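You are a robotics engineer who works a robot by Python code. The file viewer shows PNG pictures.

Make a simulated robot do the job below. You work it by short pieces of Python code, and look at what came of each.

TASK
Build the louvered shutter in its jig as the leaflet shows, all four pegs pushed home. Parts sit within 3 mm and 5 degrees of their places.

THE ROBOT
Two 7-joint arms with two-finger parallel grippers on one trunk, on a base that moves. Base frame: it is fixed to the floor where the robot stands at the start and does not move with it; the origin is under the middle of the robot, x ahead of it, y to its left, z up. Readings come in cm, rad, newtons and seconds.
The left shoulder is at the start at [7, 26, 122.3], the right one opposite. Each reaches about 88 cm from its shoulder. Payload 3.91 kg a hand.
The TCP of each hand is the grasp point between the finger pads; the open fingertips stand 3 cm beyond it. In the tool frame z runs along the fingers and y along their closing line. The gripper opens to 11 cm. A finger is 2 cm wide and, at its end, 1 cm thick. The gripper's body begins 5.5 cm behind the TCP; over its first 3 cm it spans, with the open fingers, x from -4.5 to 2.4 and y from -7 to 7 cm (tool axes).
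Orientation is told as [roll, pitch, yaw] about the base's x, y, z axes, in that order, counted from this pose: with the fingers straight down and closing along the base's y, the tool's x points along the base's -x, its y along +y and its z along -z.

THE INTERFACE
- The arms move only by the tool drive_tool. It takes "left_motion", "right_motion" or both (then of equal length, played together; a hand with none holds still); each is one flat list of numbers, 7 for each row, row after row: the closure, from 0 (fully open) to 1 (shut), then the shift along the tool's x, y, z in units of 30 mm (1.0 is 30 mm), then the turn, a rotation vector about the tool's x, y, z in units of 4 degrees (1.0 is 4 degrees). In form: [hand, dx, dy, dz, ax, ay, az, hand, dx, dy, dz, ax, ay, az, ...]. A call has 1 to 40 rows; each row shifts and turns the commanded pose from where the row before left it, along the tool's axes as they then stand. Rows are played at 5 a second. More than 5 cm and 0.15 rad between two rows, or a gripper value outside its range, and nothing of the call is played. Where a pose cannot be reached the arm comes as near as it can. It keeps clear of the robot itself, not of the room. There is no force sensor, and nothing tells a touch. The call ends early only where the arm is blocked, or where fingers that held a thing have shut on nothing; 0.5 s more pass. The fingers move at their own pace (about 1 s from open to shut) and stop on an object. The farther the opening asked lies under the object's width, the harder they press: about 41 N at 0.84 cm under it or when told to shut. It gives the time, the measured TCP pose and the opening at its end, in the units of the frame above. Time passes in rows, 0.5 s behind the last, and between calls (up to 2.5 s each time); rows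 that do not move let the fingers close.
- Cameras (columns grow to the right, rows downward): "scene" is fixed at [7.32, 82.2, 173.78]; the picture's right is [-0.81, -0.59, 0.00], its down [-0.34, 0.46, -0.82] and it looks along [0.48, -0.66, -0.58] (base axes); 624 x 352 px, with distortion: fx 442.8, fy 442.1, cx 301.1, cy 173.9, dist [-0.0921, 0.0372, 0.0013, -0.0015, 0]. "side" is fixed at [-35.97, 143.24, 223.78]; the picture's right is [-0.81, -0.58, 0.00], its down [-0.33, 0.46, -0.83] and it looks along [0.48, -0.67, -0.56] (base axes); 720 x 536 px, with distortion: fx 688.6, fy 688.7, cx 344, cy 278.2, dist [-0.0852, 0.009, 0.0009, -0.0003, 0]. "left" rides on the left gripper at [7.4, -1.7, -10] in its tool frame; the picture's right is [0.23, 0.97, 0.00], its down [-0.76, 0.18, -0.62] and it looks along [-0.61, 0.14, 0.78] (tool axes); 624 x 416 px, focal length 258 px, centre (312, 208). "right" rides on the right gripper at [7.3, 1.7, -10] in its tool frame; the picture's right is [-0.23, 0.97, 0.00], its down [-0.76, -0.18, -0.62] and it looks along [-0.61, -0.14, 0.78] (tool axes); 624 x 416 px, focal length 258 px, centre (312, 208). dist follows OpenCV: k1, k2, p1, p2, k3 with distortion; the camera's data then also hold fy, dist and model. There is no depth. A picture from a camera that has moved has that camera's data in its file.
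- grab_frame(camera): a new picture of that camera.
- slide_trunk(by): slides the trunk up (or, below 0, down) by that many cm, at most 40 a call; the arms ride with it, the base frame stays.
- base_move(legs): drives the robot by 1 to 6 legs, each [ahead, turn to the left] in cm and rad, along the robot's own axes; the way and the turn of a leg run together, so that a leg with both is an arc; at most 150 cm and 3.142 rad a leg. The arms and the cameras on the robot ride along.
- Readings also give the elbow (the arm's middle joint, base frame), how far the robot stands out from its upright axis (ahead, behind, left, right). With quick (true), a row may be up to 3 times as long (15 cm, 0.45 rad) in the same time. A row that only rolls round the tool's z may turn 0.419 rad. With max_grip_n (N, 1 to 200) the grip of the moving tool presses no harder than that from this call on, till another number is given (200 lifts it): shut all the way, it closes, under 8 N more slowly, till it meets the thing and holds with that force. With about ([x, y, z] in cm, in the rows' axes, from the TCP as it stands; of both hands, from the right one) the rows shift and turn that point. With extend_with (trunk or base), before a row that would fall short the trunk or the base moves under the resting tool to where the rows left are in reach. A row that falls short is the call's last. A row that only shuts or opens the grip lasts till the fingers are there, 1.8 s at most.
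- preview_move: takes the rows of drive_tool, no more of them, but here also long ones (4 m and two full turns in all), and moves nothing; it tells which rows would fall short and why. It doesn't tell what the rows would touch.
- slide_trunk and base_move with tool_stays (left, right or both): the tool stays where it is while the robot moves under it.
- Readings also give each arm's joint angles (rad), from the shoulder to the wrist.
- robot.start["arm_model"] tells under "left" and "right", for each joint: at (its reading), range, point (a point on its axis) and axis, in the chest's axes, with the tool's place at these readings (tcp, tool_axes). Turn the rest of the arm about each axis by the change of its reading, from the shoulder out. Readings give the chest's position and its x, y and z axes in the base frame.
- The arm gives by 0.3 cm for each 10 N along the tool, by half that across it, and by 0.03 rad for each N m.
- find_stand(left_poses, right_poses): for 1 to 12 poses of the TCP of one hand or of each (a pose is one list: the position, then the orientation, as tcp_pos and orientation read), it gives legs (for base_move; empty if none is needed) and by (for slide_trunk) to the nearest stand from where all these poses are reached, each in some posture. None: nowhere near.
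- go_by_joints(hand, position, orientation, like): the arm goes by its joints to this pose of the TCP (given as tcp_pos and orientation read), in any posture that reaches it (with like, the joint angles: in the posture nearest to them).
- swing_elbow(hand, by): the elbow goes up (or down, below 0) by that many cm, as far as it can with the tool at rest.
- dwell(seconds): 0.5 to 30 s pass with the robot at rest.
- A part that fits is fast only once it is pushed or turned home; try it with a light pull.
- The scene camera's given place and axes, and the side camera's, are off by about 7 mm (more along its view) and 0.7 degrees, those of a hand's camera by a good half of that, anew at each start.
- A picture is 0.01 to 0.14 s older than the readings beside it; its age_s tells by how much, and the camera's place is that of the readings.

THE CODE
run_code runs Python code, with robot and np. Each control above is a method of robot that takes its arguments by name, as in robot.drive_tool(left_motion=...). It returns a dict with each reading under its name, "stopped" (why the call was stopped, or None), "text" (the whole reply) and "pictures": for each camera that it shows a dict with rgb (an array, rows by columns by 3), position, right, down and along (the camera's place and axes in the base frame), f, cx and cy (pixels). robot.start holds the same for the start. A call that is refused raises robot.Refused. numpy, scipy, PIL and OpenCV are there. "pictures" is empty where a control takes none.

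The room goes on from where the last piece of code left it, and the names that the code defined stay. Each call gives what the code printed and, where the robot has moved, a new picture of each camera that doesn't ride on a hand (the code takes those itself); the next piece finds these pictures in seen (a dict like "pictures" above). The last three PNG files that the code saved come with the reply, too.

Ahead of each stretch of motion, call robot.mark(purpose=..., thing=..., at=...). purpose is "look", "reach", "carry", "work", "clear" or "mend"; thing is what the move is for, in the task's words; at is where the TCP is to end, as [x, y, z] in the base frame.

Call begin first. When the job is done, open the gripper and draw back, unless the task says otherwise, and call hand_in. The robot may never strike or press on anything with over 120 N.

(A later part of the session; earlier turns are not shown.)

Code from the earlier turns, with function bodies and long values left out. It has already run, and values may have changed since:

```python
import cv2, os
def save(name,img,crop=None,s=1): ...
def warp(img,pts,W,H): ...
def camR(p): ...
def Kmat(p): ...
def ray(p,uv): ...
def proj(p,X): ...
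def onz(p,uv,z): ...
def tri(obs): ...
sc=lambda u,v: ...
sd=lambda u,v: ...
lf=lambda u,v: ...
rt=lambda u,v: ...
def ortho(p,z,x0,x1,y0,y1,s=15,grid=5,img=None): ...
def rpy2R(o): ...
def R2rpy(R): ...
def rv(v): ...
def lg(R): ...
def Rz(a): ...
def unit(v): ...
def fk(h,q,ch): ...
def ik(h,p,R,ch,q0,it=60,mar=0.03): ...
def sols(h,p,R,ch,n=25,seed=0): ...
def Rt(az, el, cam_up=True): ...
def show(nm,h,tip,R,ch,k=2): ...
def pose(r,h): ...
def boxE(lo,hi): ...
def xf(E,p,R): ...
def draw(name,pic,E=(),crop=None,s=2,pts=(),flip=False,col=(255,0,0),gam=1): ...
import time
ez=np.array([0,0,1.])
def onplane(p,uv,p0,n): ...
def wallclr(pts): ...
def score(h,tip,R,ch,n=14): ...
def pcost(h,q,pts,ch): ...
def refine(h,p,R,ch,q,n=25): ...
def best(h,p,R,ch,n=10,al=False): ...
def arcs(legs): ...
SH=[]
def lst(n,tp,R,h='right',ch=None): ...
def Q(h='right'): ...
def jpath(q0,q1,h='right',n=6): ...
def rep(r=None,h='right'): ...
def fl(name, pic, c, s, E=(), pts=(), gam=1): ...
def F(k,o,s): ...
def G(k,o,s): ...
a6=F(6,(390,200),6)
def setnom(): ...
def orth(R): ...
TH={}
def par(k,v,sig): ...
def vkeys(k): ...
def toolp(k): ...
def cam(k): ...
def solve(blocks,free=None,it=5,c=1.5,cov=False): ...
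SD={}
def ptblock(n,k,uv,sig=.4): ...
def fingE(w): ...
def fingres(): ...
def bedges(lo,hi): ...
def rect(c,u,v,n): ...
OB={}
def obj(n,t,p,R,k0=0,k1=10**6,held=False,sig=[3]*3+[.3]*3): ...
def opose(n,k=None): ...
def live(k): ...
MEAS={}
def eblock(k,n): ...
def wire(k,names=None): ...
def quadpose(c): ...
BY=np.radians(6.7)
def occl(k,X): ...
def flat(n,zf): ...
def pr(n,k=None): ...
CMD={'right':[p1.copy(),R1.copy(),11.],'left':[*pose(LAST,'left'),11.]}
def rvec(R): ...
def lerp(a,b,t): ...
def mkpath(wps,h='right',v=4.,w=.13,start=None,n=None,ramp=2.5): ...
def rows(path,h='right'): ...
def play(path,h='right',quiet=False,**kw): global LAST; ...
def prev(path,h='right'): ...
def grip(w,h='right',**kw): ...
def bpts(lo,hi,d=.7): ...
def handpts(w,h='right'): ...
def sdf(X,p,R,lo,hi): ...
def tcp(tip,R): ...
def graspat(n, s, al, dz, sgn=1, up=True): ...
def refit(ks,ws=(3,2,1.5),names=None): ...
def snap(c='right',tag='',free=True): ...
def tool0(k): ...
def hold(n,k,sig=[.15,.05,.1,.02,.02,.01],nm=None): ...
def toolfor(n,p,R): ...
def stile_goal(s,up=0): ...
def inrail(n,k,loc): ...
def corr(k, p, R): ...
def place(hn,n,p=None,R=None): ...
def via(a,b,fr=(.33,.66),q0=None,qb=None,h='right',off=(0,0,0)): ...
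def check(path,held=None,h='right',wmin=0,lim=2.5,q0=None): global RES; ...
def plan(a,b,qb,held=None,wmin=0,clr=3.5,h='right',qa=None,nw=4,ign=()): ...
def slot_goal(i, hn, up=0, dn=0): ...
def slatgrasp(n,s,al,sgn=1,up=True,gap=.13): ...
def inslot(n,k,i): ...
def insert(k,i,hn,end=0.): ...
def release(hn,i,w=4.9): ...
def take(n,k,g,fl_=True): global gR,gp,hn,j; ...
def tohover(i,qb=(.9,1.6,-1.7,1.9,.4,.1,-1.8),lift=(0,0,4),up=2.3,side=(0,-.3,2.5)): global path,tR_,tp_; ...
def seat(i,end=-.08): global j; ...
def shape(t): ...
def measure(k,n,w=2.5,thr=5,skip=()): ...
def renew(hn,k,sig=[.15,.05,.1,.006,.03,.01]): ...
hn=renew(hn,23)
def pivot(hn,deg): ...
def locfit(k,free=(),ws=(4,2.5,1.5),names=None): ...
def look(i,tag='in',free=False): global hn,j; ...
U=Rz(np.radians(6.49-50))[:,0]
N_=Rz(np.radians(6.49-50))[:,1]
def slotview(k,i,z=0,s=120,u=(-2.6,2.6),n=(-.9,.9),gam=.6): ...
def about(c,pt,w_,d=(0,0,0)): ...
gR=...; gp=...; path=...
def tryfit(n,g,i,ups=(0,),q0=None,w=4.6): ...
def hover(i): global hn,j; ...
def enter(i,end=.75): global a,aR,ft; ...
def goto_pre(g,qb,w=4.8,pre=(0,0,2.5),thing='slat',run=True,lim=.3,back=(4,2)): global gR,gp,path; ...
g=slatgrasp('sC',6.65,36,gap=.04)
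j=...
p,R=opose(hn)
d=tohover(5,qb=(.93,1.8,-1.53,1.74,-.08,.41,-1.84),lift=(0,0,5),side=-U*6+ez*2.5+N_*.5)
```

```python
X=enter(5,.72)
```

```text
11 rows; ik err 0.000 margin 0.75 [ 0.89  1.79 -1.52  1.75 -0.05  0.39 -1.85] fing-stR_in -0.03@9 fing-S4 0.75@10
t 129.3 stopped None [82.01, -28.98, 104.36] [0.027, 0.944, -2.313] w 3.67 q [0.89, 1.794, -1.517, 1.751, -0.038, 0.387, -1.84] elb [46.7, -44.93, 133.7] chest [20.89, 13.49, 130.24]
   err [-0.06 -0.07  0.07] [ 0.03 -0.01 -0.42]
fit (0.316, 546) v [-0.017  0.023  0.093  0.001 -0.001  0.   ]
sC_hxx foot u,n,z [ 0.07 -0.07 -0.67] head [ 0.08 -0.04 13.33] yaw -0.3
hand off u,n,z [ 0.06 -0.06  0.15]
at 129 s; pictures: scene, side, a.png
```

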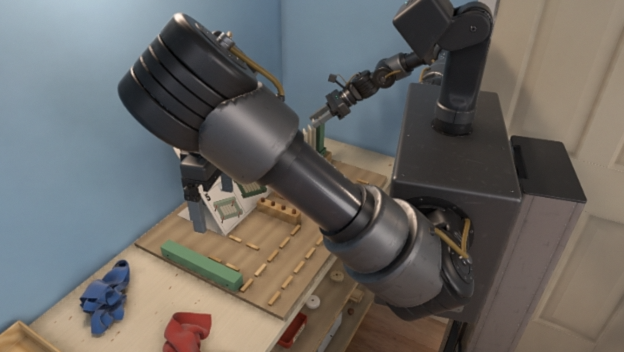

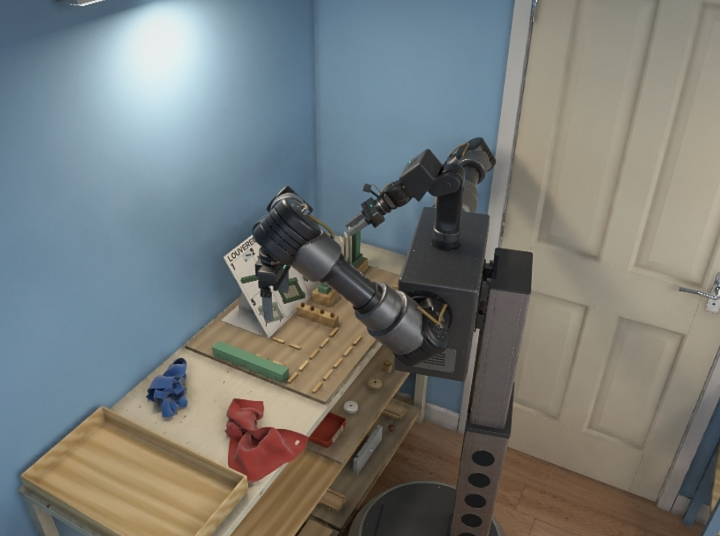

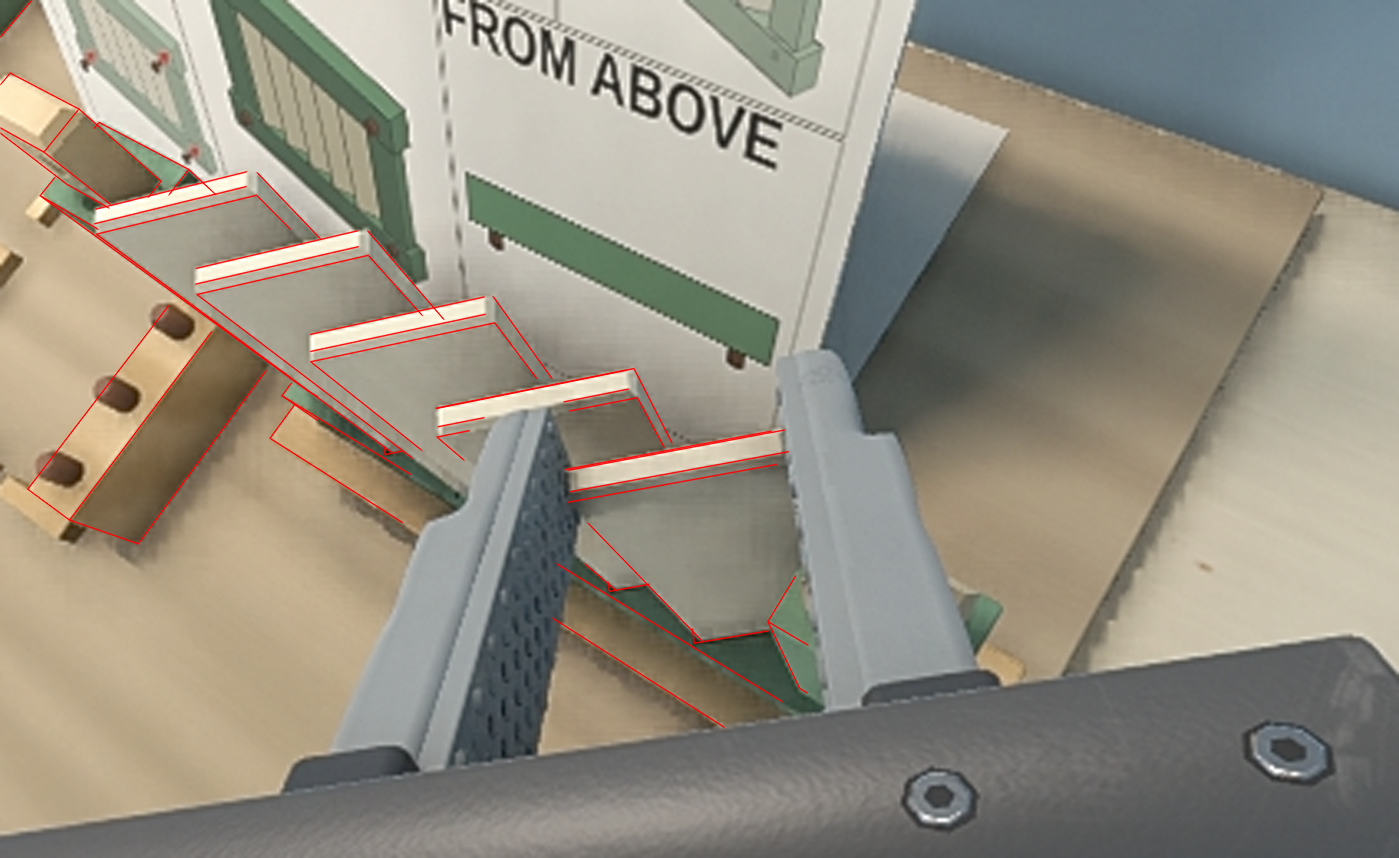

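```python
robot.mark(purpose='clear',thing='slat',at=(CMD['right'][0]+ez*3).tolist())
place(hn,'S5',*slot_goal(5,hn,0)); grip(4.35); j=snap('right','relS5')
locfit(j,[],(3,1.5),names=[n for n in live(j) if n not in('S5','stR_in')])
draw('a.png',cam(j),wire(j),(100,40,524,300),3.3,gam=.8);
```

```text
t 129.9 stopped None [82.16, -29.02, 104.27] [0.023, 0.945, -2.304] w 4.34 q [0.888, 1.791, -1.513, 1.744, -0.044, 0.398, -1.845] elb [46.65, -44.95, 133.5] chest [20.91, 13.47, 130.25]
   err [ 0.09 -0.11 -0.02] [0.16 0.05 0.28]
fit (0.219, 472) v [ 0.002 -0.018  0.105  0.001 -0.001  0.001]
at 130 s; pictures: scene, side, a.png
```

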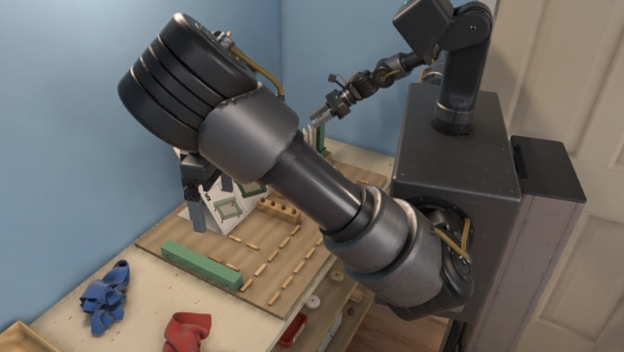

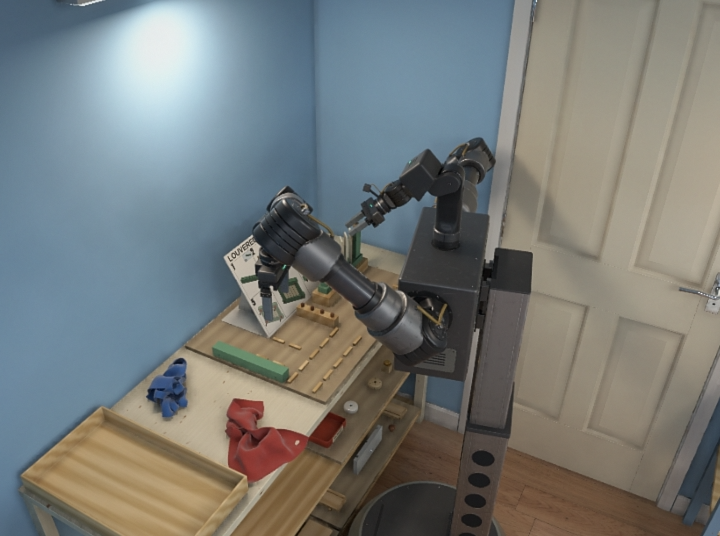

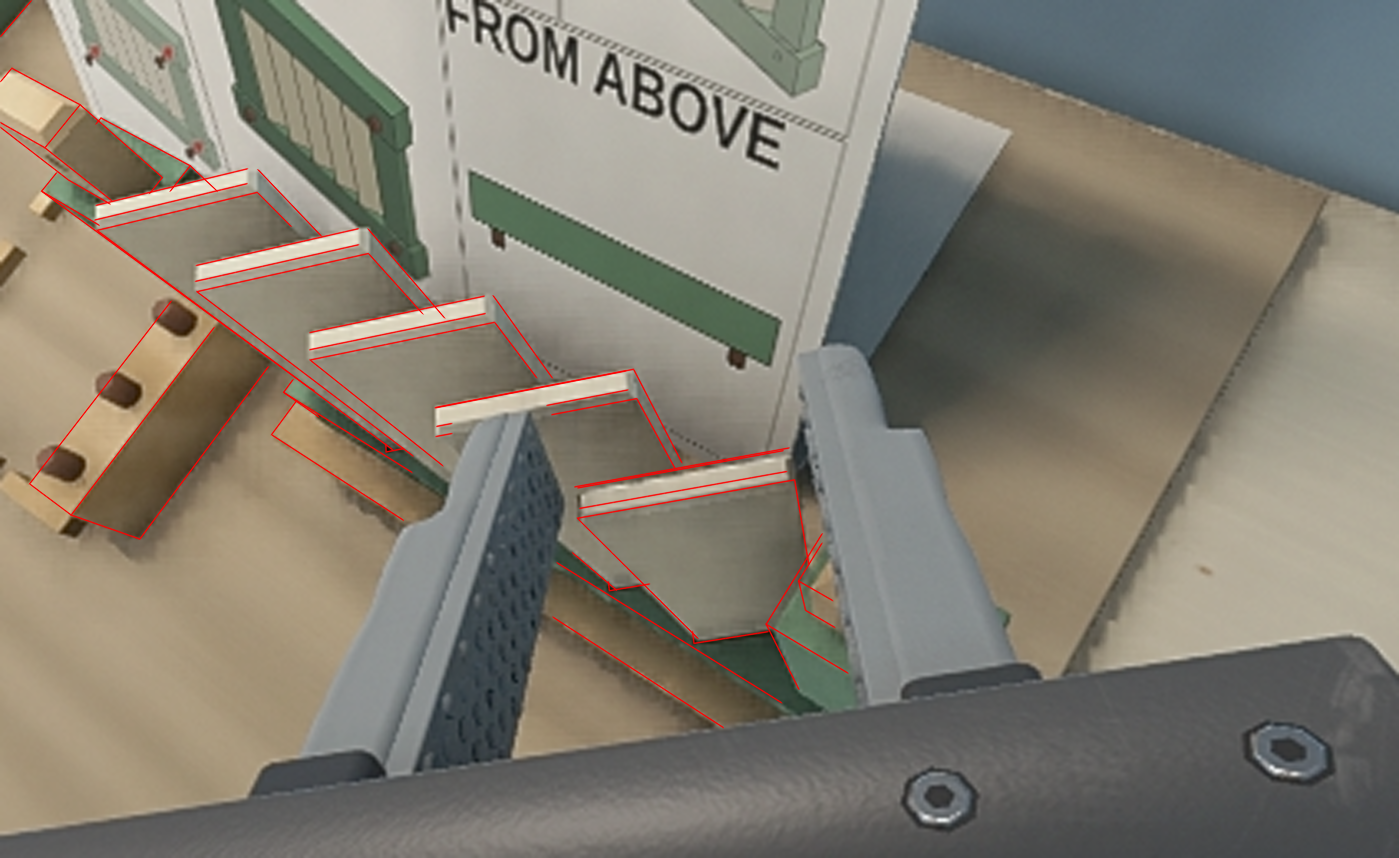

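```python
locfit(j,['S5'],(2.5,1.5),names=[n for n in live(j) if n!='stR_in']); inslot('S5',j,5)
p,R=opose('top'); pr('top'); az=np.degrees(np.arctan2(R[1,1],R[0,1])); print(az)
rp,rR=opose('rail')
for tilt in(15,25):
    for up in(True,False):
        lst('pick %d %s'%(tilt,up),p+ez*1.3,Rt(az,90-tilt,up)); lst('   put',rp+ez*12.3,Rt(96.5,90-tilt,up)); lst('   hov',rp+ez*18,Rt(96.5,90-tilt,up))
```

```text
fit (0.266, 534) v [ 0.002 -0.015  0.104  0.001 -0.001  0.001]
S5 foot u,n,z [-0.02 -0.11 -1.52] head [ 0.03 -0.   12.48] yaw 0.7
top [79.53 30.35 83.62] ypr [ 96.51  -0.07 179.97] sd [0.02 0.03 0.02] [0.03 0.05 0.06]
6.50649746892753
pick 15 True 0.25 0.37 [ 1.435 -0.03  -2.032  1.141 -1.073 -0.202 -0.101] [ 70.   9. 124.] [ 74.  30. 113.]
pick 15 True 0.16 0.26 [ 0.631 -0.141 -0.338  1.197 -0.888 -1.651 -1.643] [ 57.   6. 102.] [ 75.  22. 105.]
   put 0.33 0.46 [-0.692  2.086  0.113  1.662 -0.706  0.531 -2.383] [ 62. -34. 143.] [ 80. -26. 130.]
   put 0.14 0.22 [ 2.052  1.29  -2.223  1.582 -1.246  0.352 -2.593] [ 61. -37. 135.] [ 82. -27. 131.]
   hov 0.34 0.45 [-0.536  2.119  0.083  1.674 -0.811  0.612 -2.391] [ 60. -34. 146.] [ 80. -26. 136.]
   hov 0.05 0.12 [ 2.278  1.26  -2.336  1.588 -1.346  0.425 -2.586] [ 61. -37. 138.] [ 81. -26. 136.]
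pick 15 False 0.16 0.26 [ 0.631 -0.141 -0.337  1.196 -0.891 -1.651  1.501] [ 57.   6. 102.] [ 75.  22. 105.]
pick 15 False 0.15 0.26 [ 0.592 -0.139 -0.674  1.254  0.631 -1.663  0.293] [ 55.   7. 101.] [ 67.  27. 103.]
pick 15 False -0.06 0.05 [ 1.604 -0.161 -2.466  1.229 -0.757  0.041 -2.954] [ 69.  13. 129.] [ 72.  29. 113.]
   put 0.29 0.37 [2.047 0.378 2.195 1.62  1.028 0.441 1.486] [ 72. -12. 144.] [ 80. -29. 130.]
   put 0.16 0.22 [ 2.047  1.291 -2.216  1.581 -1.249  0.351  0.547] [ 61. -37. 134.] [ 82. -27. 131.]
   hov 0.37 0.47 [-0.546  2.095  0.13   1.667 -0.863  0.6    0.729] [ 60. -34. 145.] [ 80. -26. 136.]
   hov 0.31 0.40 [2.195 0.359 2.167 1.649 0.997 0.562 1.489] [ 70. -12. 149.] [ 79. -29. 135.]
   hov 0.06 0.12 [ 2.28   1.259 -2.339  1.588 -1.344  0.425  0.556] [ 61. -37. 138.] [ 81. -26. 136.]
pick 25 True 0.23 0.38 [ 0.649 -0.025 -0.608  1.297 -0.945 -1.547 -1.368] [ 59.   3. 102.] [ 73.  22. 105.]
   put 0.35 0.48 [-0.677  2.056  0.009  1.591 -0.524  0.704 -2.39 ] [ 61. -35. 142.] [ 80. -30. 129.]
   put 0.15 0.27 [ 1.997  1.336 -2.185  1.488 -1.196  0.512 -2.695] [ 60. -38. 133.] [ 82. -30. 129.]
   hov 0.38 0.49 [-0.511  2.076 -0.006  1.605 -0.669  0.77  -2.412] [ 60. -35. 145.] [ 80. -29. 134.]
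   hov 0.24 0.32 [ 2.226  0.521  2.242  1.547  1.07   0.667 -1.615] [ 69. -18. 148.] [ 79. -33. 133.]
   hov 0.06 0.16 [ 2.245  1.312 -2.314  1.497 -1.309  0.566 -2.688] [ 60. -38. 136.] [ 82. -30. 135.]
pick 25 False 0.23 0.38 [ 0.649 -0.025 -0.608  1.297 -0.946 -1.547  1.774] [ 59.   3. 102.] [ 73.  22. 105.]
pick 25 False 0.16 0.35 [ 0.566 -0.052 -0.849  1.36   0.627 -1.573  0.45 ] [ 56.   4. 100.] [ 65.  25. 101.]
pick 25 False -0.01 0.09 [ 1.564 -0.147 -2.383  1.315 -0.872 -0.247 -2.914] [ 69.  12. 128.] [ 69.  30. 112.]
   put 0.21 0.29 [2.066 0.541 2.276 1.508 1.104 0.552 1.512] [ 71. -18. 143.] [ 80. -33. 128.]
   put 0.21 0.26 [ 1.972  1.339 -2.15   1.485 -1.209  0.506  0.441] [ 60. -38. 133.] [ 82. -30. 129.]
   hov 0.24 0.32 [2.227 0.522 2.243 1.548 1.067 0.668 1.525] [ 69. -18. 148.] [ 79. -33. 133.]
   hov 0.09 0.14 [ 2.223  1.316 -2.28   1.493 -1.324  0.559  0.448] [ 60. -38. 136.] [ 82. -30. 135.]
at 130 s; pictures: none, as the robot has not moved
```

```python
def topgrasp():
    p,R=opose('top'); az=np.degrees(np.arctan2(R[1,1],R[0,1])); T=Rt(az,68,False)
    return tcp(p+ez*.85+R[:,1]*.6,T),T
goto_pre(topgrasp(),[.9,0,-1.,1.35,-1.1,-1.3,2.2],w=5.5,pre=(0,0,4),thing='top rail',lim=.15,back=(2.5,4),run=False)
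```

```text
[ 80.7 -30.4 109.8] [ 0.56  0.58 -0.59]
[ 84.6 -14.9 108.3] [ 0.57  0.56 -0.6 ]
[ 86.   -1.4 106.7] [ 0.65  0.49 -0.58]
[ 85.4  11.4 102.3] [ 0.73  0.38 -0.57]
[83.4 22.  98. ] [ 0.66  0.18 -0.73]
[79.  30.3 95.3] [ 0.37  0.04 -0.93]
30 rows; ik err 0.012 margin 0.03 [ 1.29  0.05 -1.57  1.22 -1.38 -0.64  2.95] fing-stR_in 0.53@0 fing-S4 1.74@0 fing-S5 0.49@0 fing-stL_in 2.54@9 body-stL_in 2.28@9 body-S1 2.91@8 fing-top 1.51@29
preview: every row is in reach
at 130 s; pictures: scene, side
```

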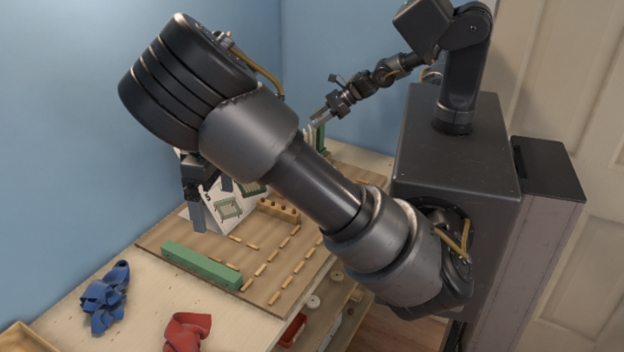

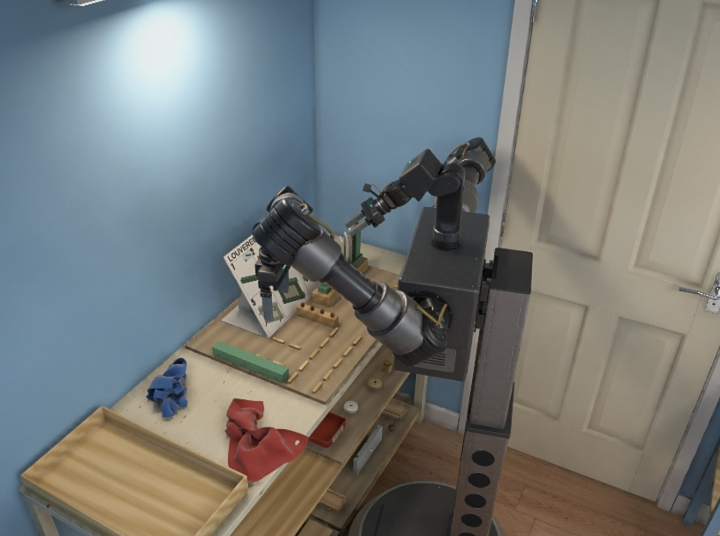

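```python
n_=len(path); p2=[(p+np.array([-4,0,1.5])*np.sin(np.pi*np.clip((i-1)/(n_-8),0,1)),R,w) for i,(p,R,w) in enumerate(path)]
if check(p2,lim=4)>.3 and prev(p2+[(gp,gR,5.5)]):
    robot.mark(purpose='reach',thing='top rail',at=gp.tolist()); play(p2)
    j=snap('right','preT'); locfit(j,['top'],(3,2,1.5)); pr('top'); fl('b.png',cam(j),(0,100,624,416),2.3,wire(j))
    k=snap('left','seeT',False); fl('a.png',cam(k),(312,100,624,416),3.5)
```

```text
30 rows; ik err 0.012 margin 0.03 [ 1.29  0.05 -1.57  1.22 -1.38 -0.64  2.95] fing-stR_in 0.53@0 fing-S3 3.56@0 fing-S4 1.74@0 fing-S5 0.49@0 fing-S2 3.32@5 fing-S1 2.99@6 fing-stL_in 1.59@8 fing-top 1.51@29
preview: every row is in reach
t 136.3 stopped None [79.08, 30.18, 91.35] [-0.001, -0.383, 0.113] w 5.57 q [1.325, 0.047, -1.641, 1.23, -1.349, -0.585, 2.978] elb [70.73, 6.02, 120.93] chest [20.92, 13.49, 130.33]
   err [ 0.07 -0.11  0.1 ] [-0.06  0.05 -0.05]
fit (0.127, 3243) v [ 0.036 -0.014  0.094  0.    -0.001 -0.   ]
top [79.53 30.36 83.62] ypr [ 96.5   -0.25 179.97] sd [0.   0.01 0.  ] [0.02 0.09 0.03]
at 136 s; pictures: scene, side, b.png, a.png
```

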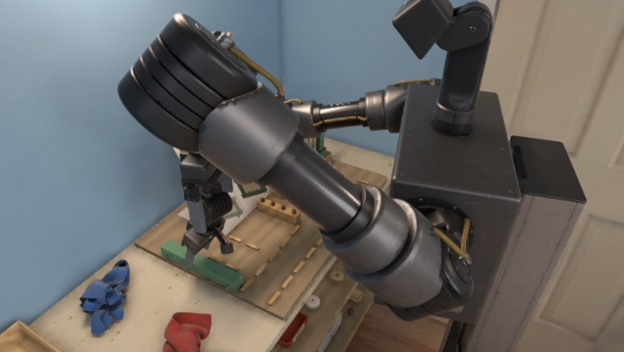

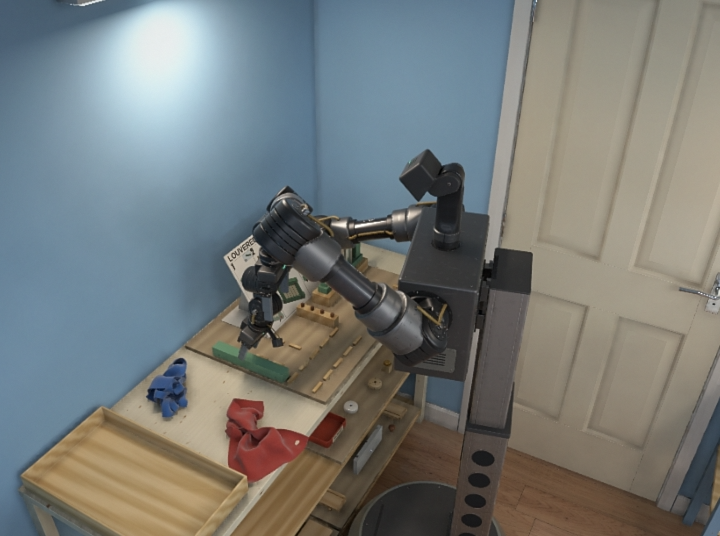

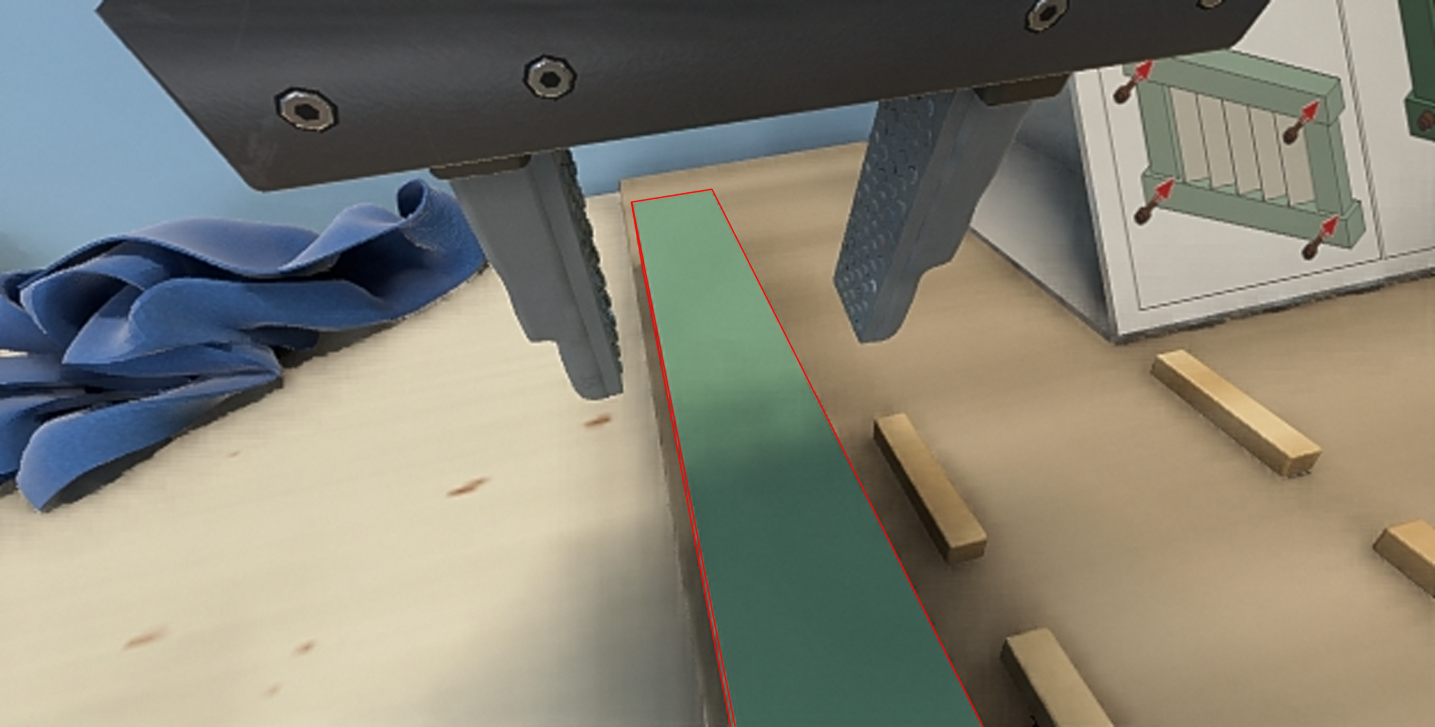

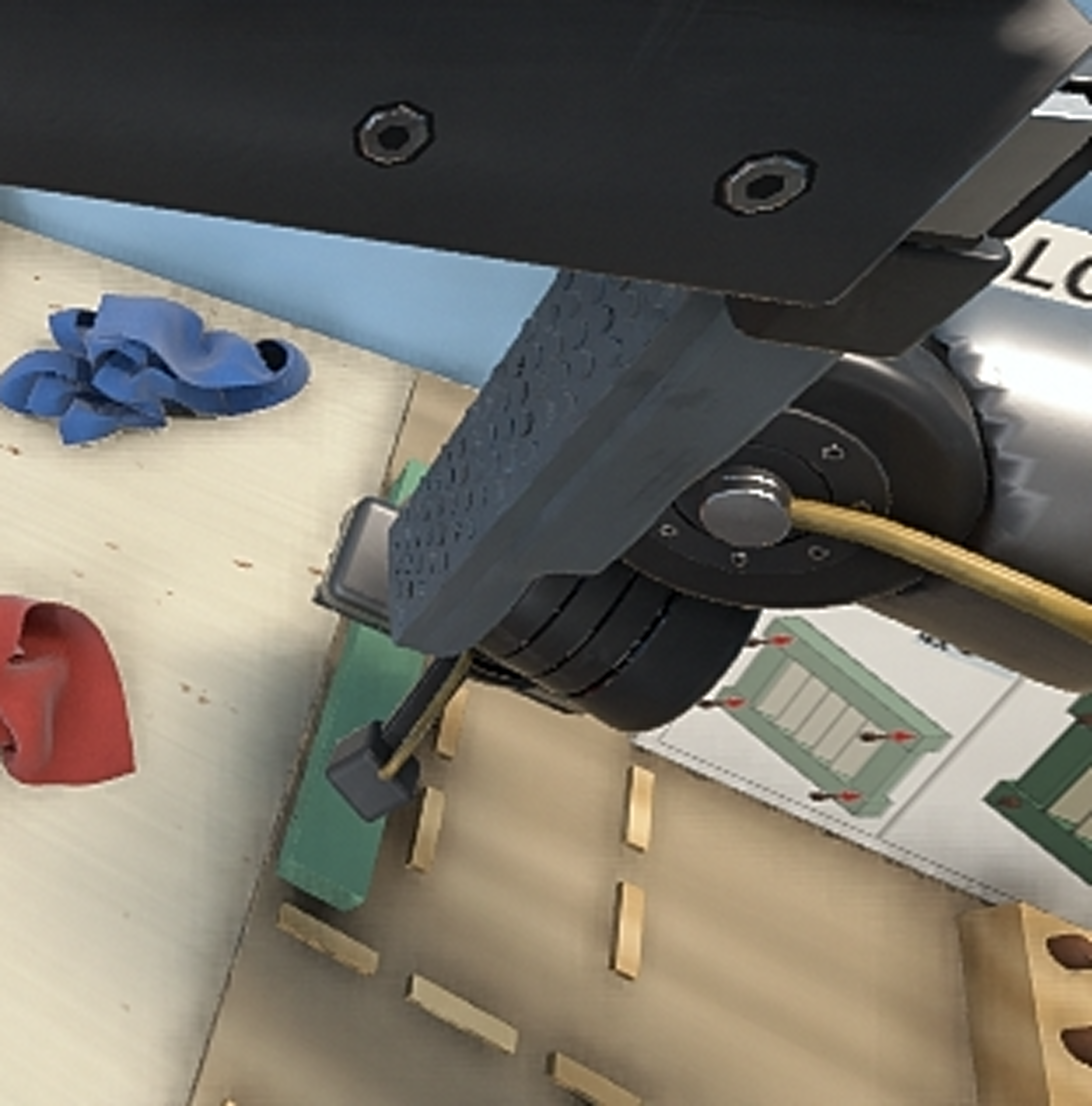

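```python
KT=j; tagk={s['tag']:k for k,s in enumerate(SH)}
def onface(k,uv,n,sx):
    p,R=opose(n,k); return (onplane(cam(k),uv,p+R[:,0]*sx*TH['d_rail'][0]/2,R[:,0])-p)@R
def blob(k,uv,r=8):
    g=SH[k]['rgb'].astype(float).sum(2); u,v=np.round(uv).astype(int); w=g[v-r:v+r+1,u-r:u+r+1]; bg=np.median(w); m=np.clip((bg*.85-w)/(bg*.85-w.min()*1.0-(bg-w.min())*.25),0,1)
    yy,xx=np.mgrid[-r:r+1,-r:r+1]; m*=xx**2+yy**2<=r*r; return np.array([u+(m*xx).sum()/m.sum(),v+(m*yy).sum()/m.sum()])
hT=onface(24,blob(24,G(24,(0,0),2.3)(181,337)[1],5),'top',-1); print('top',hT)
for tg,uv,r in(('preB',(1310,109),9),('preC',(1385,139),9),('preD',(203,197),7),('gripsD',(176,142),7)):
    k=tagk[tg]; print(tg,onface(k,blob(k,F(k,(0,100),2.3)(*uv)[1],r),'rail',-1))
print(onface(6,blob(6,a6(403,627)[1],6),'rail',-1))
if abs(hT[2]+1.2)<.2:
    p,R=opose('top'); y=unit(R[:,1]*[1,1,0]); TH['top'][3:]=rvec(OB['top']['R'].T@np.array([np.cross(y,-ez),y,-ez]).T)
    take('top',KT,topgrasp())
    def top_goal(up=0):
        p,R=opose('rail'); y=unit(R[:,1]*[1,1,0]); return p+ez*(11+up),np.array([np.cross(y,-ez),y,-ez]).T
    tp_,tR_=toolfor(hn,*top_goal(3.1))
    W=plan((gp+[0,0,5],gR,0),(tp_+[-1,0,3.5],tR_,0),[2.1,1.33,-2.2,1.5,-1.28,.55,.45],hn,3.6,nw=4,clr=4.)
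    for w_ in W: print(w_[0].round(1),w_[1][:,2].round(2))
    path=mkpath(W+[(tp_,tR_)],w=.12,v=3.5,ramp=3.5); d=check(path,hn,wmin=3.6,lim=4); prev(path)
```

```text
top [ -1.779 -10.499  -1.131]
preB [-1.779 10.487 -1.179]
preC [ -1.779 -10.529  -1.208]
preD [-1.779 10.503 -1.185]
gripsD [-1.779 10.503 -1.179]
[ -1.779 -10.476  -1.293]
6 rows; ik err 0.000 margin 0.03 [ 1.26  0.04 -1.68  1.16 -1.24 -0.61  2.9 ] fing-top 0.93@4 fing-board 0.48@5
t 138.0 stopped None [79.07, 30.22, 87.29] [-0.001, -0.383, 0.113] w 5.57 q [1.258, 0.037, -1.676, 1.157, -1.243, -0.614, 2.896] elb [69.98, 6.25, 118.04] chest [20.93, 13.5, 130.33]
   err [ 0.14 -0.11  0.16] [-0.07  0.04 -0.06]
t 139.1 stopped None [79.04, 30.18, 87.28] [-0.001, -0.383, 0.113] w 3.57 q [1.257, 0.038, -1.674, 1.161, -1.244, -0.616, 2.897] elb [69.98, 6.25, 118.04] chest [20.95, 13.52, 130.32]
   err [ 0.11 -0.15  0.15] [-0.07  0.04 -0.06]
fit (0.209, 31) v [ 0.  0.  0. -0.  0.  0.]
[0.76  0.    3.482 0.    0.    0.   ] [ 0.818  0.004  3.546 -0.003  0.001 -0.002] [0.13  0.03  0.057 0.004 0.008 0.003]
[78.9 30.3 92.1] [ 0.37  0.04 -0.93]
[81.  22.5 97.1] [ 0.21  0.2  -0.96]
[ 81.1  13.2 103.9] [ 0.08  0.2  -0.98]
[ 82.2   2.3 109. ] [ 0.02  0.22 -0.97]
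[ 82.9  -9.5 110.7] [-0.01  0.32 -0.95]
[ 81.5 -21.8 111.1] [-0.04  0.37 -0.93]
23 rows; ik err 0.000 margin 0.03 [ 1.97  1.34 -2.    1.52 -1.36  0.44  0.47] fing-board 1.30@0 held-board 0.82@0 held-leaf 3.52@10 held-stL_in 0.86@22 held-stR_in 0.92@22 held-S4 1.45@22 held-S5 1.53@22 fing-S2 2.80@22 fing-S3 2.23@22 fing-S4 2.54@22 held-S1 1.57@22 held-S2 1.56@22 held-S3 1.56@22
preview: every row is in reach
at 139 s; pictures: scene, side, a.png
```

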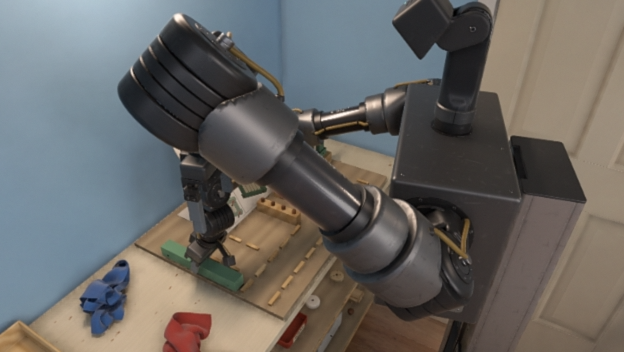

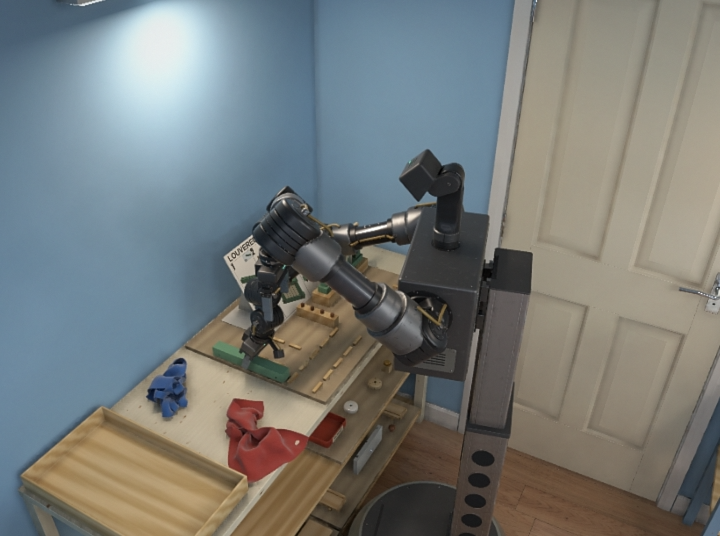

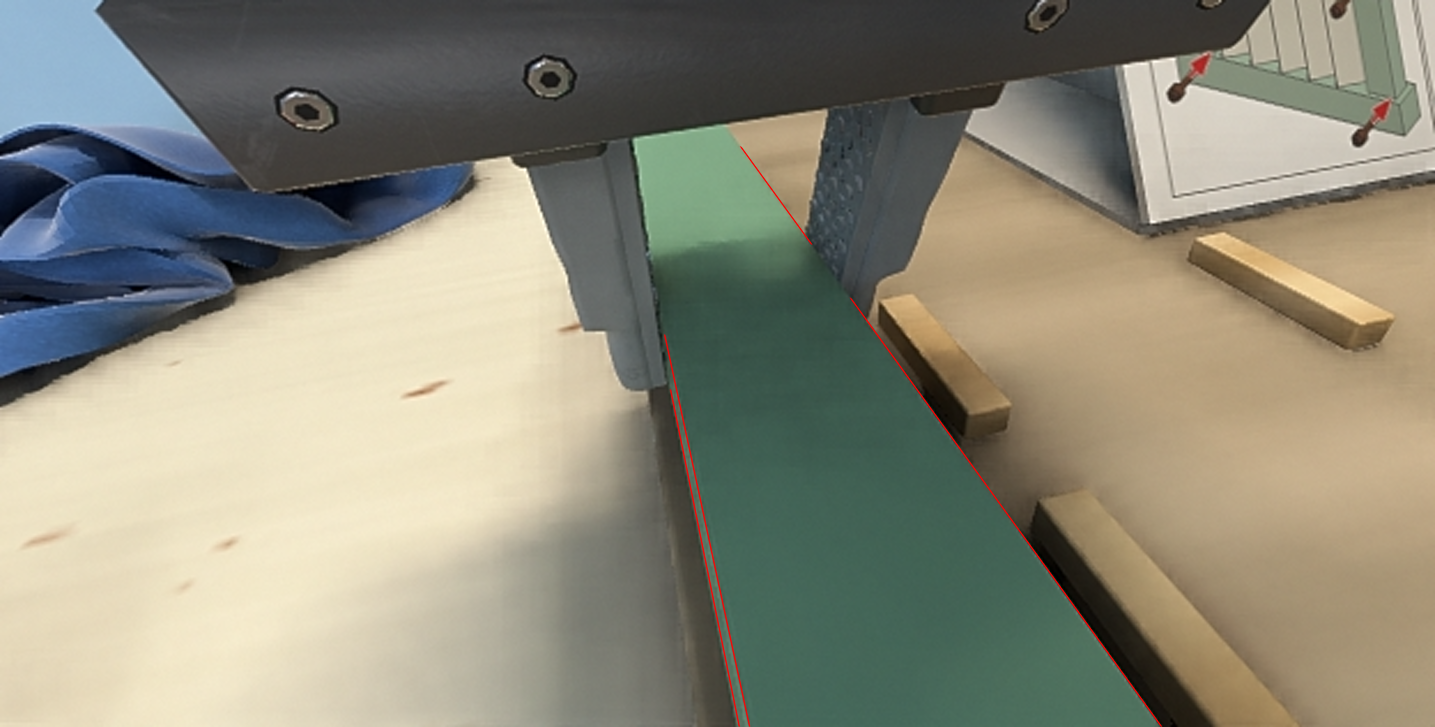

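```python
g=topgrasp(); p,R=opose('top'); q=g[1].T@(p-g[0]); print(q,TH[hn])
par(hn,np.r_[q,0,0,0],[.02,.03,.02,.002,.004,.002]); locfit(j,[hn],(2,1.5)); print(TH[hn])
tp_,tR_=toolfor(hn,*top_goal(3.1)); W[-1]=(tp_+[-1,0,3.5],tR_,0)
path=mkpath(W+[(tp_,tR_)],w=.12,v=3.5,ramp=3.5)
if check(path,hn,wmin=3.6,lim=4)>.7 and prev(path):
    robot.mark(purpose='carry',thing='top rail',at=(tp_-ez*3.1).tolist()); play(path)
    j=snap('right','tophover'); fl('a.png',cam(j),(0,100,624,416),2.3,wire(j),gam=.8)
    r=robot.grab_frame(camera='scene'); save('b.png',r['pictures']['scene']['rgb'],(250,60,400,200),6)
```

```text
[ 0.875 -0.     3.563] [ 0.818  0.004  3.546 -0.003  0.001 -0.002]
fit (0.262, 31) v [ 0.  0.  0. -0. -0. -0.]
[ 0.871 -0.01   3.554  0.    -0.    -0.   ]
23 rows; ik err 0.000 margin 0.03 [ 1.97  1.34 -2.    1.52 -1.36  0.44  0.46] fing-board 1.30@0 held-board 0.83@0 held-leaf 3.47@10 held-stL_in 0.86@22 held-stR_in 0.92@22 held-S4 1.45@22 held-S5 1.53@22 fing-S2 2.80@22 fing-S3 2.27@22 fing-S4 2.59@22 held-S1 1.57@22 held-S2 1.56@22 held-S3 1.56@22
preview: every row is in reach
t 144.2 stopped None [82.45, -21.81, 107.88] [0.002, -0.383, 1.683] w 3.57 q [2.066, 1.328, -2.133, 1.529, -1.326, 0.466, 0.48] elb [60.11, -38.21, 134.38] chest [20.93, 13.44, 130.38]
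   err [-0.08 -0.02  0.24] [-0.08  0.07  0.01]
at 144 s; pictures: scene, side, a.png, b.png
```

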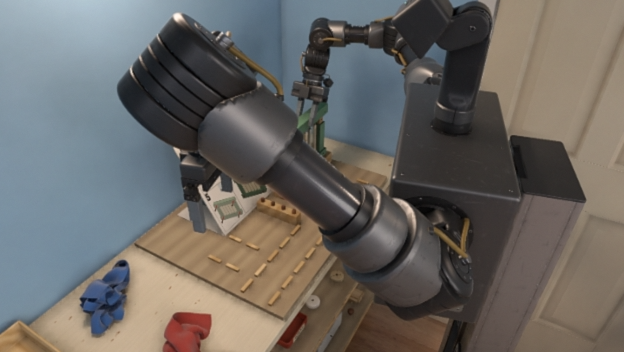

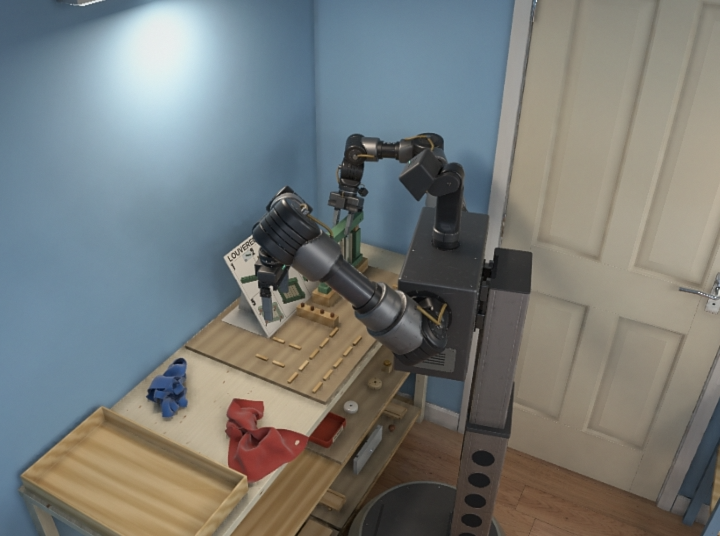

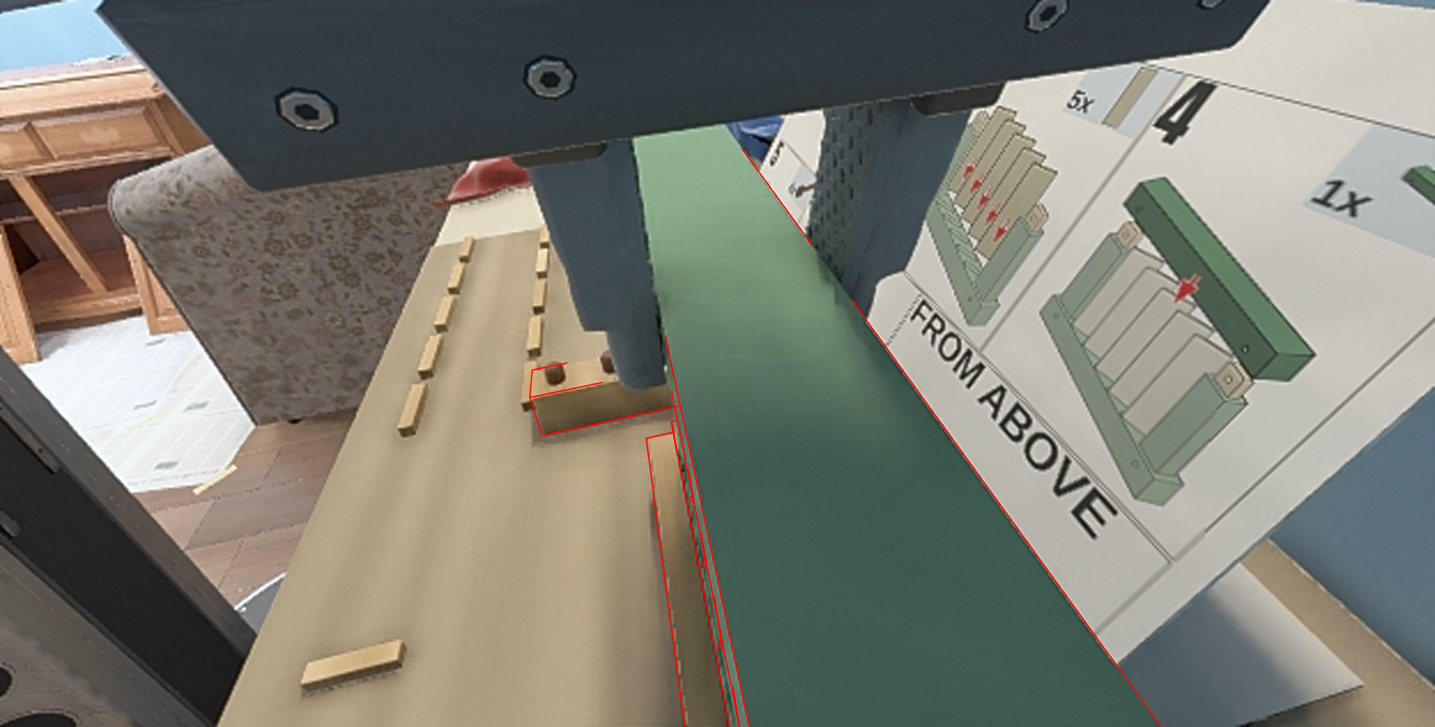

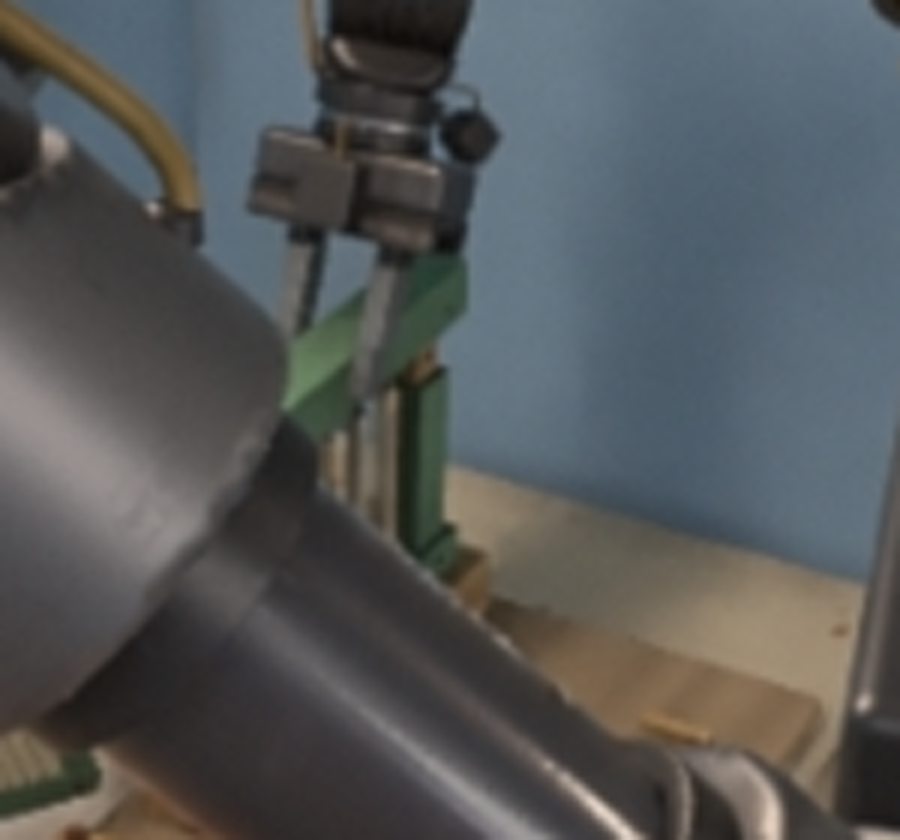

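```python
LP=np.array([83.31,17.22,84.05]); LR=Rz(np.radians(6.47))@rv([0,np.radians(30.3),0])
def leafimg(k,s=20):
    a=np.arange(0,42,1/s); b=np.arange(30,0,-1/s); A,B=np.meshgrid(a,b); X=LP-A.reshape(-1,1)*LR[:,1]+B.reshape(-1,1)*LR[:,2]
    C=cam(k); uv=proj(C,X).astype(np.float32); g=cv2.cvtColor(SH[k]['rgb'],cv2.COLOR_RGB2GRAY).astype(np.float32)
    im=cv2.remap(g,uv[:,0].reshape(A.shape),uv[:,1].reshape(A.shape),cv2.INTER_CUBIC)
    Xs=X.reshape(*A.shape,3)[::10,::10].reshape(-1,3)-LR[:,0]*.6; us=proj(C,Xs)
    ok=(~occl(k,Xs))&(us[:,0]>2)&(us[:,0]<621)&(us[:,1]>2)&(us[:,1]<413)&((Xs-C['position'])@C['along']>1)
    return im,cv2.resize(ok.reshape(A[::10,::10].shape).astype(np.uint8),im.shape[::-1],interpolation=cv2.INTER_NEAREST)
def leafX(c,r,s=20): return LP-c/s*LR[:,1]+(30-r/s)*LR[:,2]
LT=[]
for kr in (9,13,17,11):
    im,ok=leafimg(kr); m=cv2.erode(ok,np.ones((61,61),np.uint8))
    for t_ in LT: cv2.circle(m,t_[1],45,0,-1)
    m[:40]=0;m[-40:]=0;m[:,:40]=0;m[:,-45:]=0
    cs=cv2.goodFeaturesToTrack(im,22,.03,45,mask=m,blockSize=21)
    for c in ([] if cs is None else cs[:,0].astype(int)): LT.append((kr,(int(c[0]),int(c[1])),im[c[1]-24:c[1]+25,c[0]-24:c[0]+25].copy()))
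LO={}
def leafmatch(k):
    im,ok=leafimg(k); out={}
    for i,(kr,(c,r),T) in enumerate(LT):
        if not ok[r-28:r+29,c-28:c+29].all(): continue
        M=cv2.matchTemplate(im[r-36:r+37,c-36:c+37],T,cv2.TM_CCOEFF_NORMED); y,x=np.unravel_index(M.argmax(),M.shape)
        if M.max()<.85 or min(x,y)<1 or max(x,y)>23: continue
        f=lambda a,b,c_:.5*(a-c_)/(a-2*b+c_)
        out[i]=proj(cam(k),leafX(c+x-12+f(*M[y,x-1:x+2]),r+y-12+f(*M[y-1:y+2,x])))[0]
    LO[k]=out; return len(out)
print(len(LT),[(k,leafmatch(k)) for k in range(5,len(SH)) if SH[k]['cam']=='right' and k not in(23,25,26,28,29,30)])
par('leafp',[0,0,0],[.3,.02,.02])
def lblock(k):
    ix=list(LO[k]); uv=np.array([LO[k][i] for i in ix])
    def fn():
        d,a,b=TH['leafp']; q=np.array([TH['l%d'%i] for i in ix]); X=LP-q[:,:1]*LR[:,1]+q[:,1:]*LR[:,2]+(d+a*q[:,:1]+b*q[:,1:])*LR[:,0]
        return (proj(cam(k),X)-uv).ravel()/.25
    return (vkeys(k)+['leafp']+['l%d'%i for i in ix],fn)
for i,(kr,(c,r),T) in enumerate(LT): par('l%d'%i,[c/20,30-r/20],1)
XB=[lblock(k) for k in LO if LO[k]]
for n in('blk','jig',hn): measure(j,n,2.5)
t=time.time(); refit([],(1,1)); print(time.time()-t,TH['leafp'],np.median(np.abs(np.concatenate([b[1]() for b in XB])))*.25)
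print(TH['he_right'],TH['v%d'%j],SD['v%d'%j]); pr('rail')
def topst(k):
    X,R=inrail(hn,k,[[0,10.5,0],[0,-10.5,0]]); print('left',(X[0]-[0,10.5,11]).round(2),'right',(X[1]-[0,-10.5,11]).round(2),'roll %.2f'%np.degrees(R[2,0]),'hand off',((toolp(k)[0]-CMD['right'][0])@Rz(BY)).round(2)); return X[:,2]-11
topst(j)
for i in(1,2,3,4,5): inslot('S%d'%i,j,i)
for n in('stL_in','stR_in'): print(inrail(n,j,[[-5.5,0,0],[7.8,0,0]])[0])
```

```text
54 [(5, 18), (6, 0), (7, 0), (8, 0), (9, 24), (10, 15), (11, 4), (12, 2), (13, 32), (14, 21), (15, 0), (16, 0), (17, 19), (18, 16), (19, 15), (20, 2), (21, 1), (22, 13), (24, 12), (27, 14), (31, 6), (32, 0), (33, 0), (34, 20), (35, 17), (36, 14), (37, 14), (38, 1), (39, 0), (40, 23), (41, 18), (42, 14), (43, 14), (44, 0), (45, 0), (46, 22), (47, 18), (48, 19), (49, 6), (51, 0), (52, 16)]
(0.257, 21601)
4.397494792938232 [-0.041 -0.002 -0.005] 0.05107092087432363
[-0.23   0.317  0.331 -0.002  0.003 -0.007] [-0.02  -0.028  0.06   0.001  0.001  0.001] [0.023 0.02  0.02  0.001 0.001 0.001]
rail [ 82.48 -21.26  89.91] ypr [ 6.49 -0.02 -0.06] sd [0.01 0.01 0.01] [0.03 0.05 0.03]
left [-0.06 -0.11  3.3 ] right [-0.04 -0.11  3.25] roll 0.21 hand off [-0.04 -0.09  0.17]
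S1 foot u,n,z [-0.01  0.03 -1.54] head [ 0.02  0.   12.46] yaw 0.1
S2 foot u,n,z [-0.02  0.01 -1.54] head [-0.01 -0.01 12.46] yaw -0.1
S3 foot u,n,z [-0.01 -0.05 -1.51] head [ 0.01 -0.06 12.49] yaw -0.3
S4 foot u,n,z [ 0.05 -0.09 -1.44] head [ 0.06 -0.11 12.56] yaw -0.4
S5 foot u,n,z [ 0.01 -0.11 -1.5 ] head [ 0.05 -0.   12.49] yaw 1.0
[[ 0.058 10.49  -0.022]
 [ 0.019 10.482 13.278]]
[[  0.005 -10.53   -0.095]
 [ -0.013 -10.541  13.205]]
at 144 s; pictures: none, as the robot has not moved
```

```python
def fitview(k,names,ws=(3,1.5),free=()):
    for w in ws:
        leafmatch(k)
        for n in names: measure(k,n,w)
        r=solve([eblock(*kn) for kn in MEAS if kn[0]==k or kn[1] in free]+([lblock(k)] if LO[k] else []),free=['v%d'%k]+list(free),it=3)
    print('fit',r,len(LO[k]),'v',TH['v%d'%k])
def toplook():
    global j
    j=snap('right','topin',False); fitview(j,['blk','jig',hn]); print('slip px',np.abs(eblock(j,hn)[1].raw()).mean().round(2)); return topst(j)
a,aR=corr(j,*toolfor(hn,*top_goal(0)))
robot.mark(purpose='work',thing='top rail',at=a.tolist())
play(mkpath([(a+ez*2.7,aR),(a+ez*2.2,aR),(a+ez*1.6,aR)],v=.35)); Z=toplook()
if Z.max()<1.8:
    play(mkpath([(a+ez*.75,aR)],v=.25)); Z=toplook()
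```

```text
t 145.7 stopped None [82.43, -21.9, 106.15] [-0.007, -0.382, 1.688] w 3.57 q [2.025, 1.335, -2.133, 1.539, -1.272, 0.445, 0.487] elb [60.25, -38.17, 133.68] chest [20.96, 13.46, 130.38]
   err [-0.12 -0.22  0.18] [-0.02 -0.21  0.15]
fit (0.378, 120) 16 v [ 0.027  0.063  0.09   0.001 -0.    -0.001]
slip px 0.18
left [ 0.01 -0.08  1.72] right [ 0.02 -0.08  1.75] roll -0.38 hand off [-0.06 -0.15  0.31]
t 147.2 stopped None [82.51, -21.77, 105.77] [-0.012, -0.385, 1.688] w 3.57 q [2.005, 1.333, -2.131, 1.536, -1.253, 0.445, 0.485] elb [60.04, -38.11, 133.6] chest [20.75, 13.58, 130.34]
   err [-0.04 -0.09  0.65] [ 0.18 -0.46  0.04]
fit (0.352, 119) 15 v [-0.027 -0.041 -0.024 -0.     0.001  0.001]
slip px 0.21
left [ 0.03 -0.01  1.25] right [ 0.03 -0.01  1.21] roll -0.50 hand off [-0.05 -0.1   0.65]
at 147 s; pictures: scene, side
```

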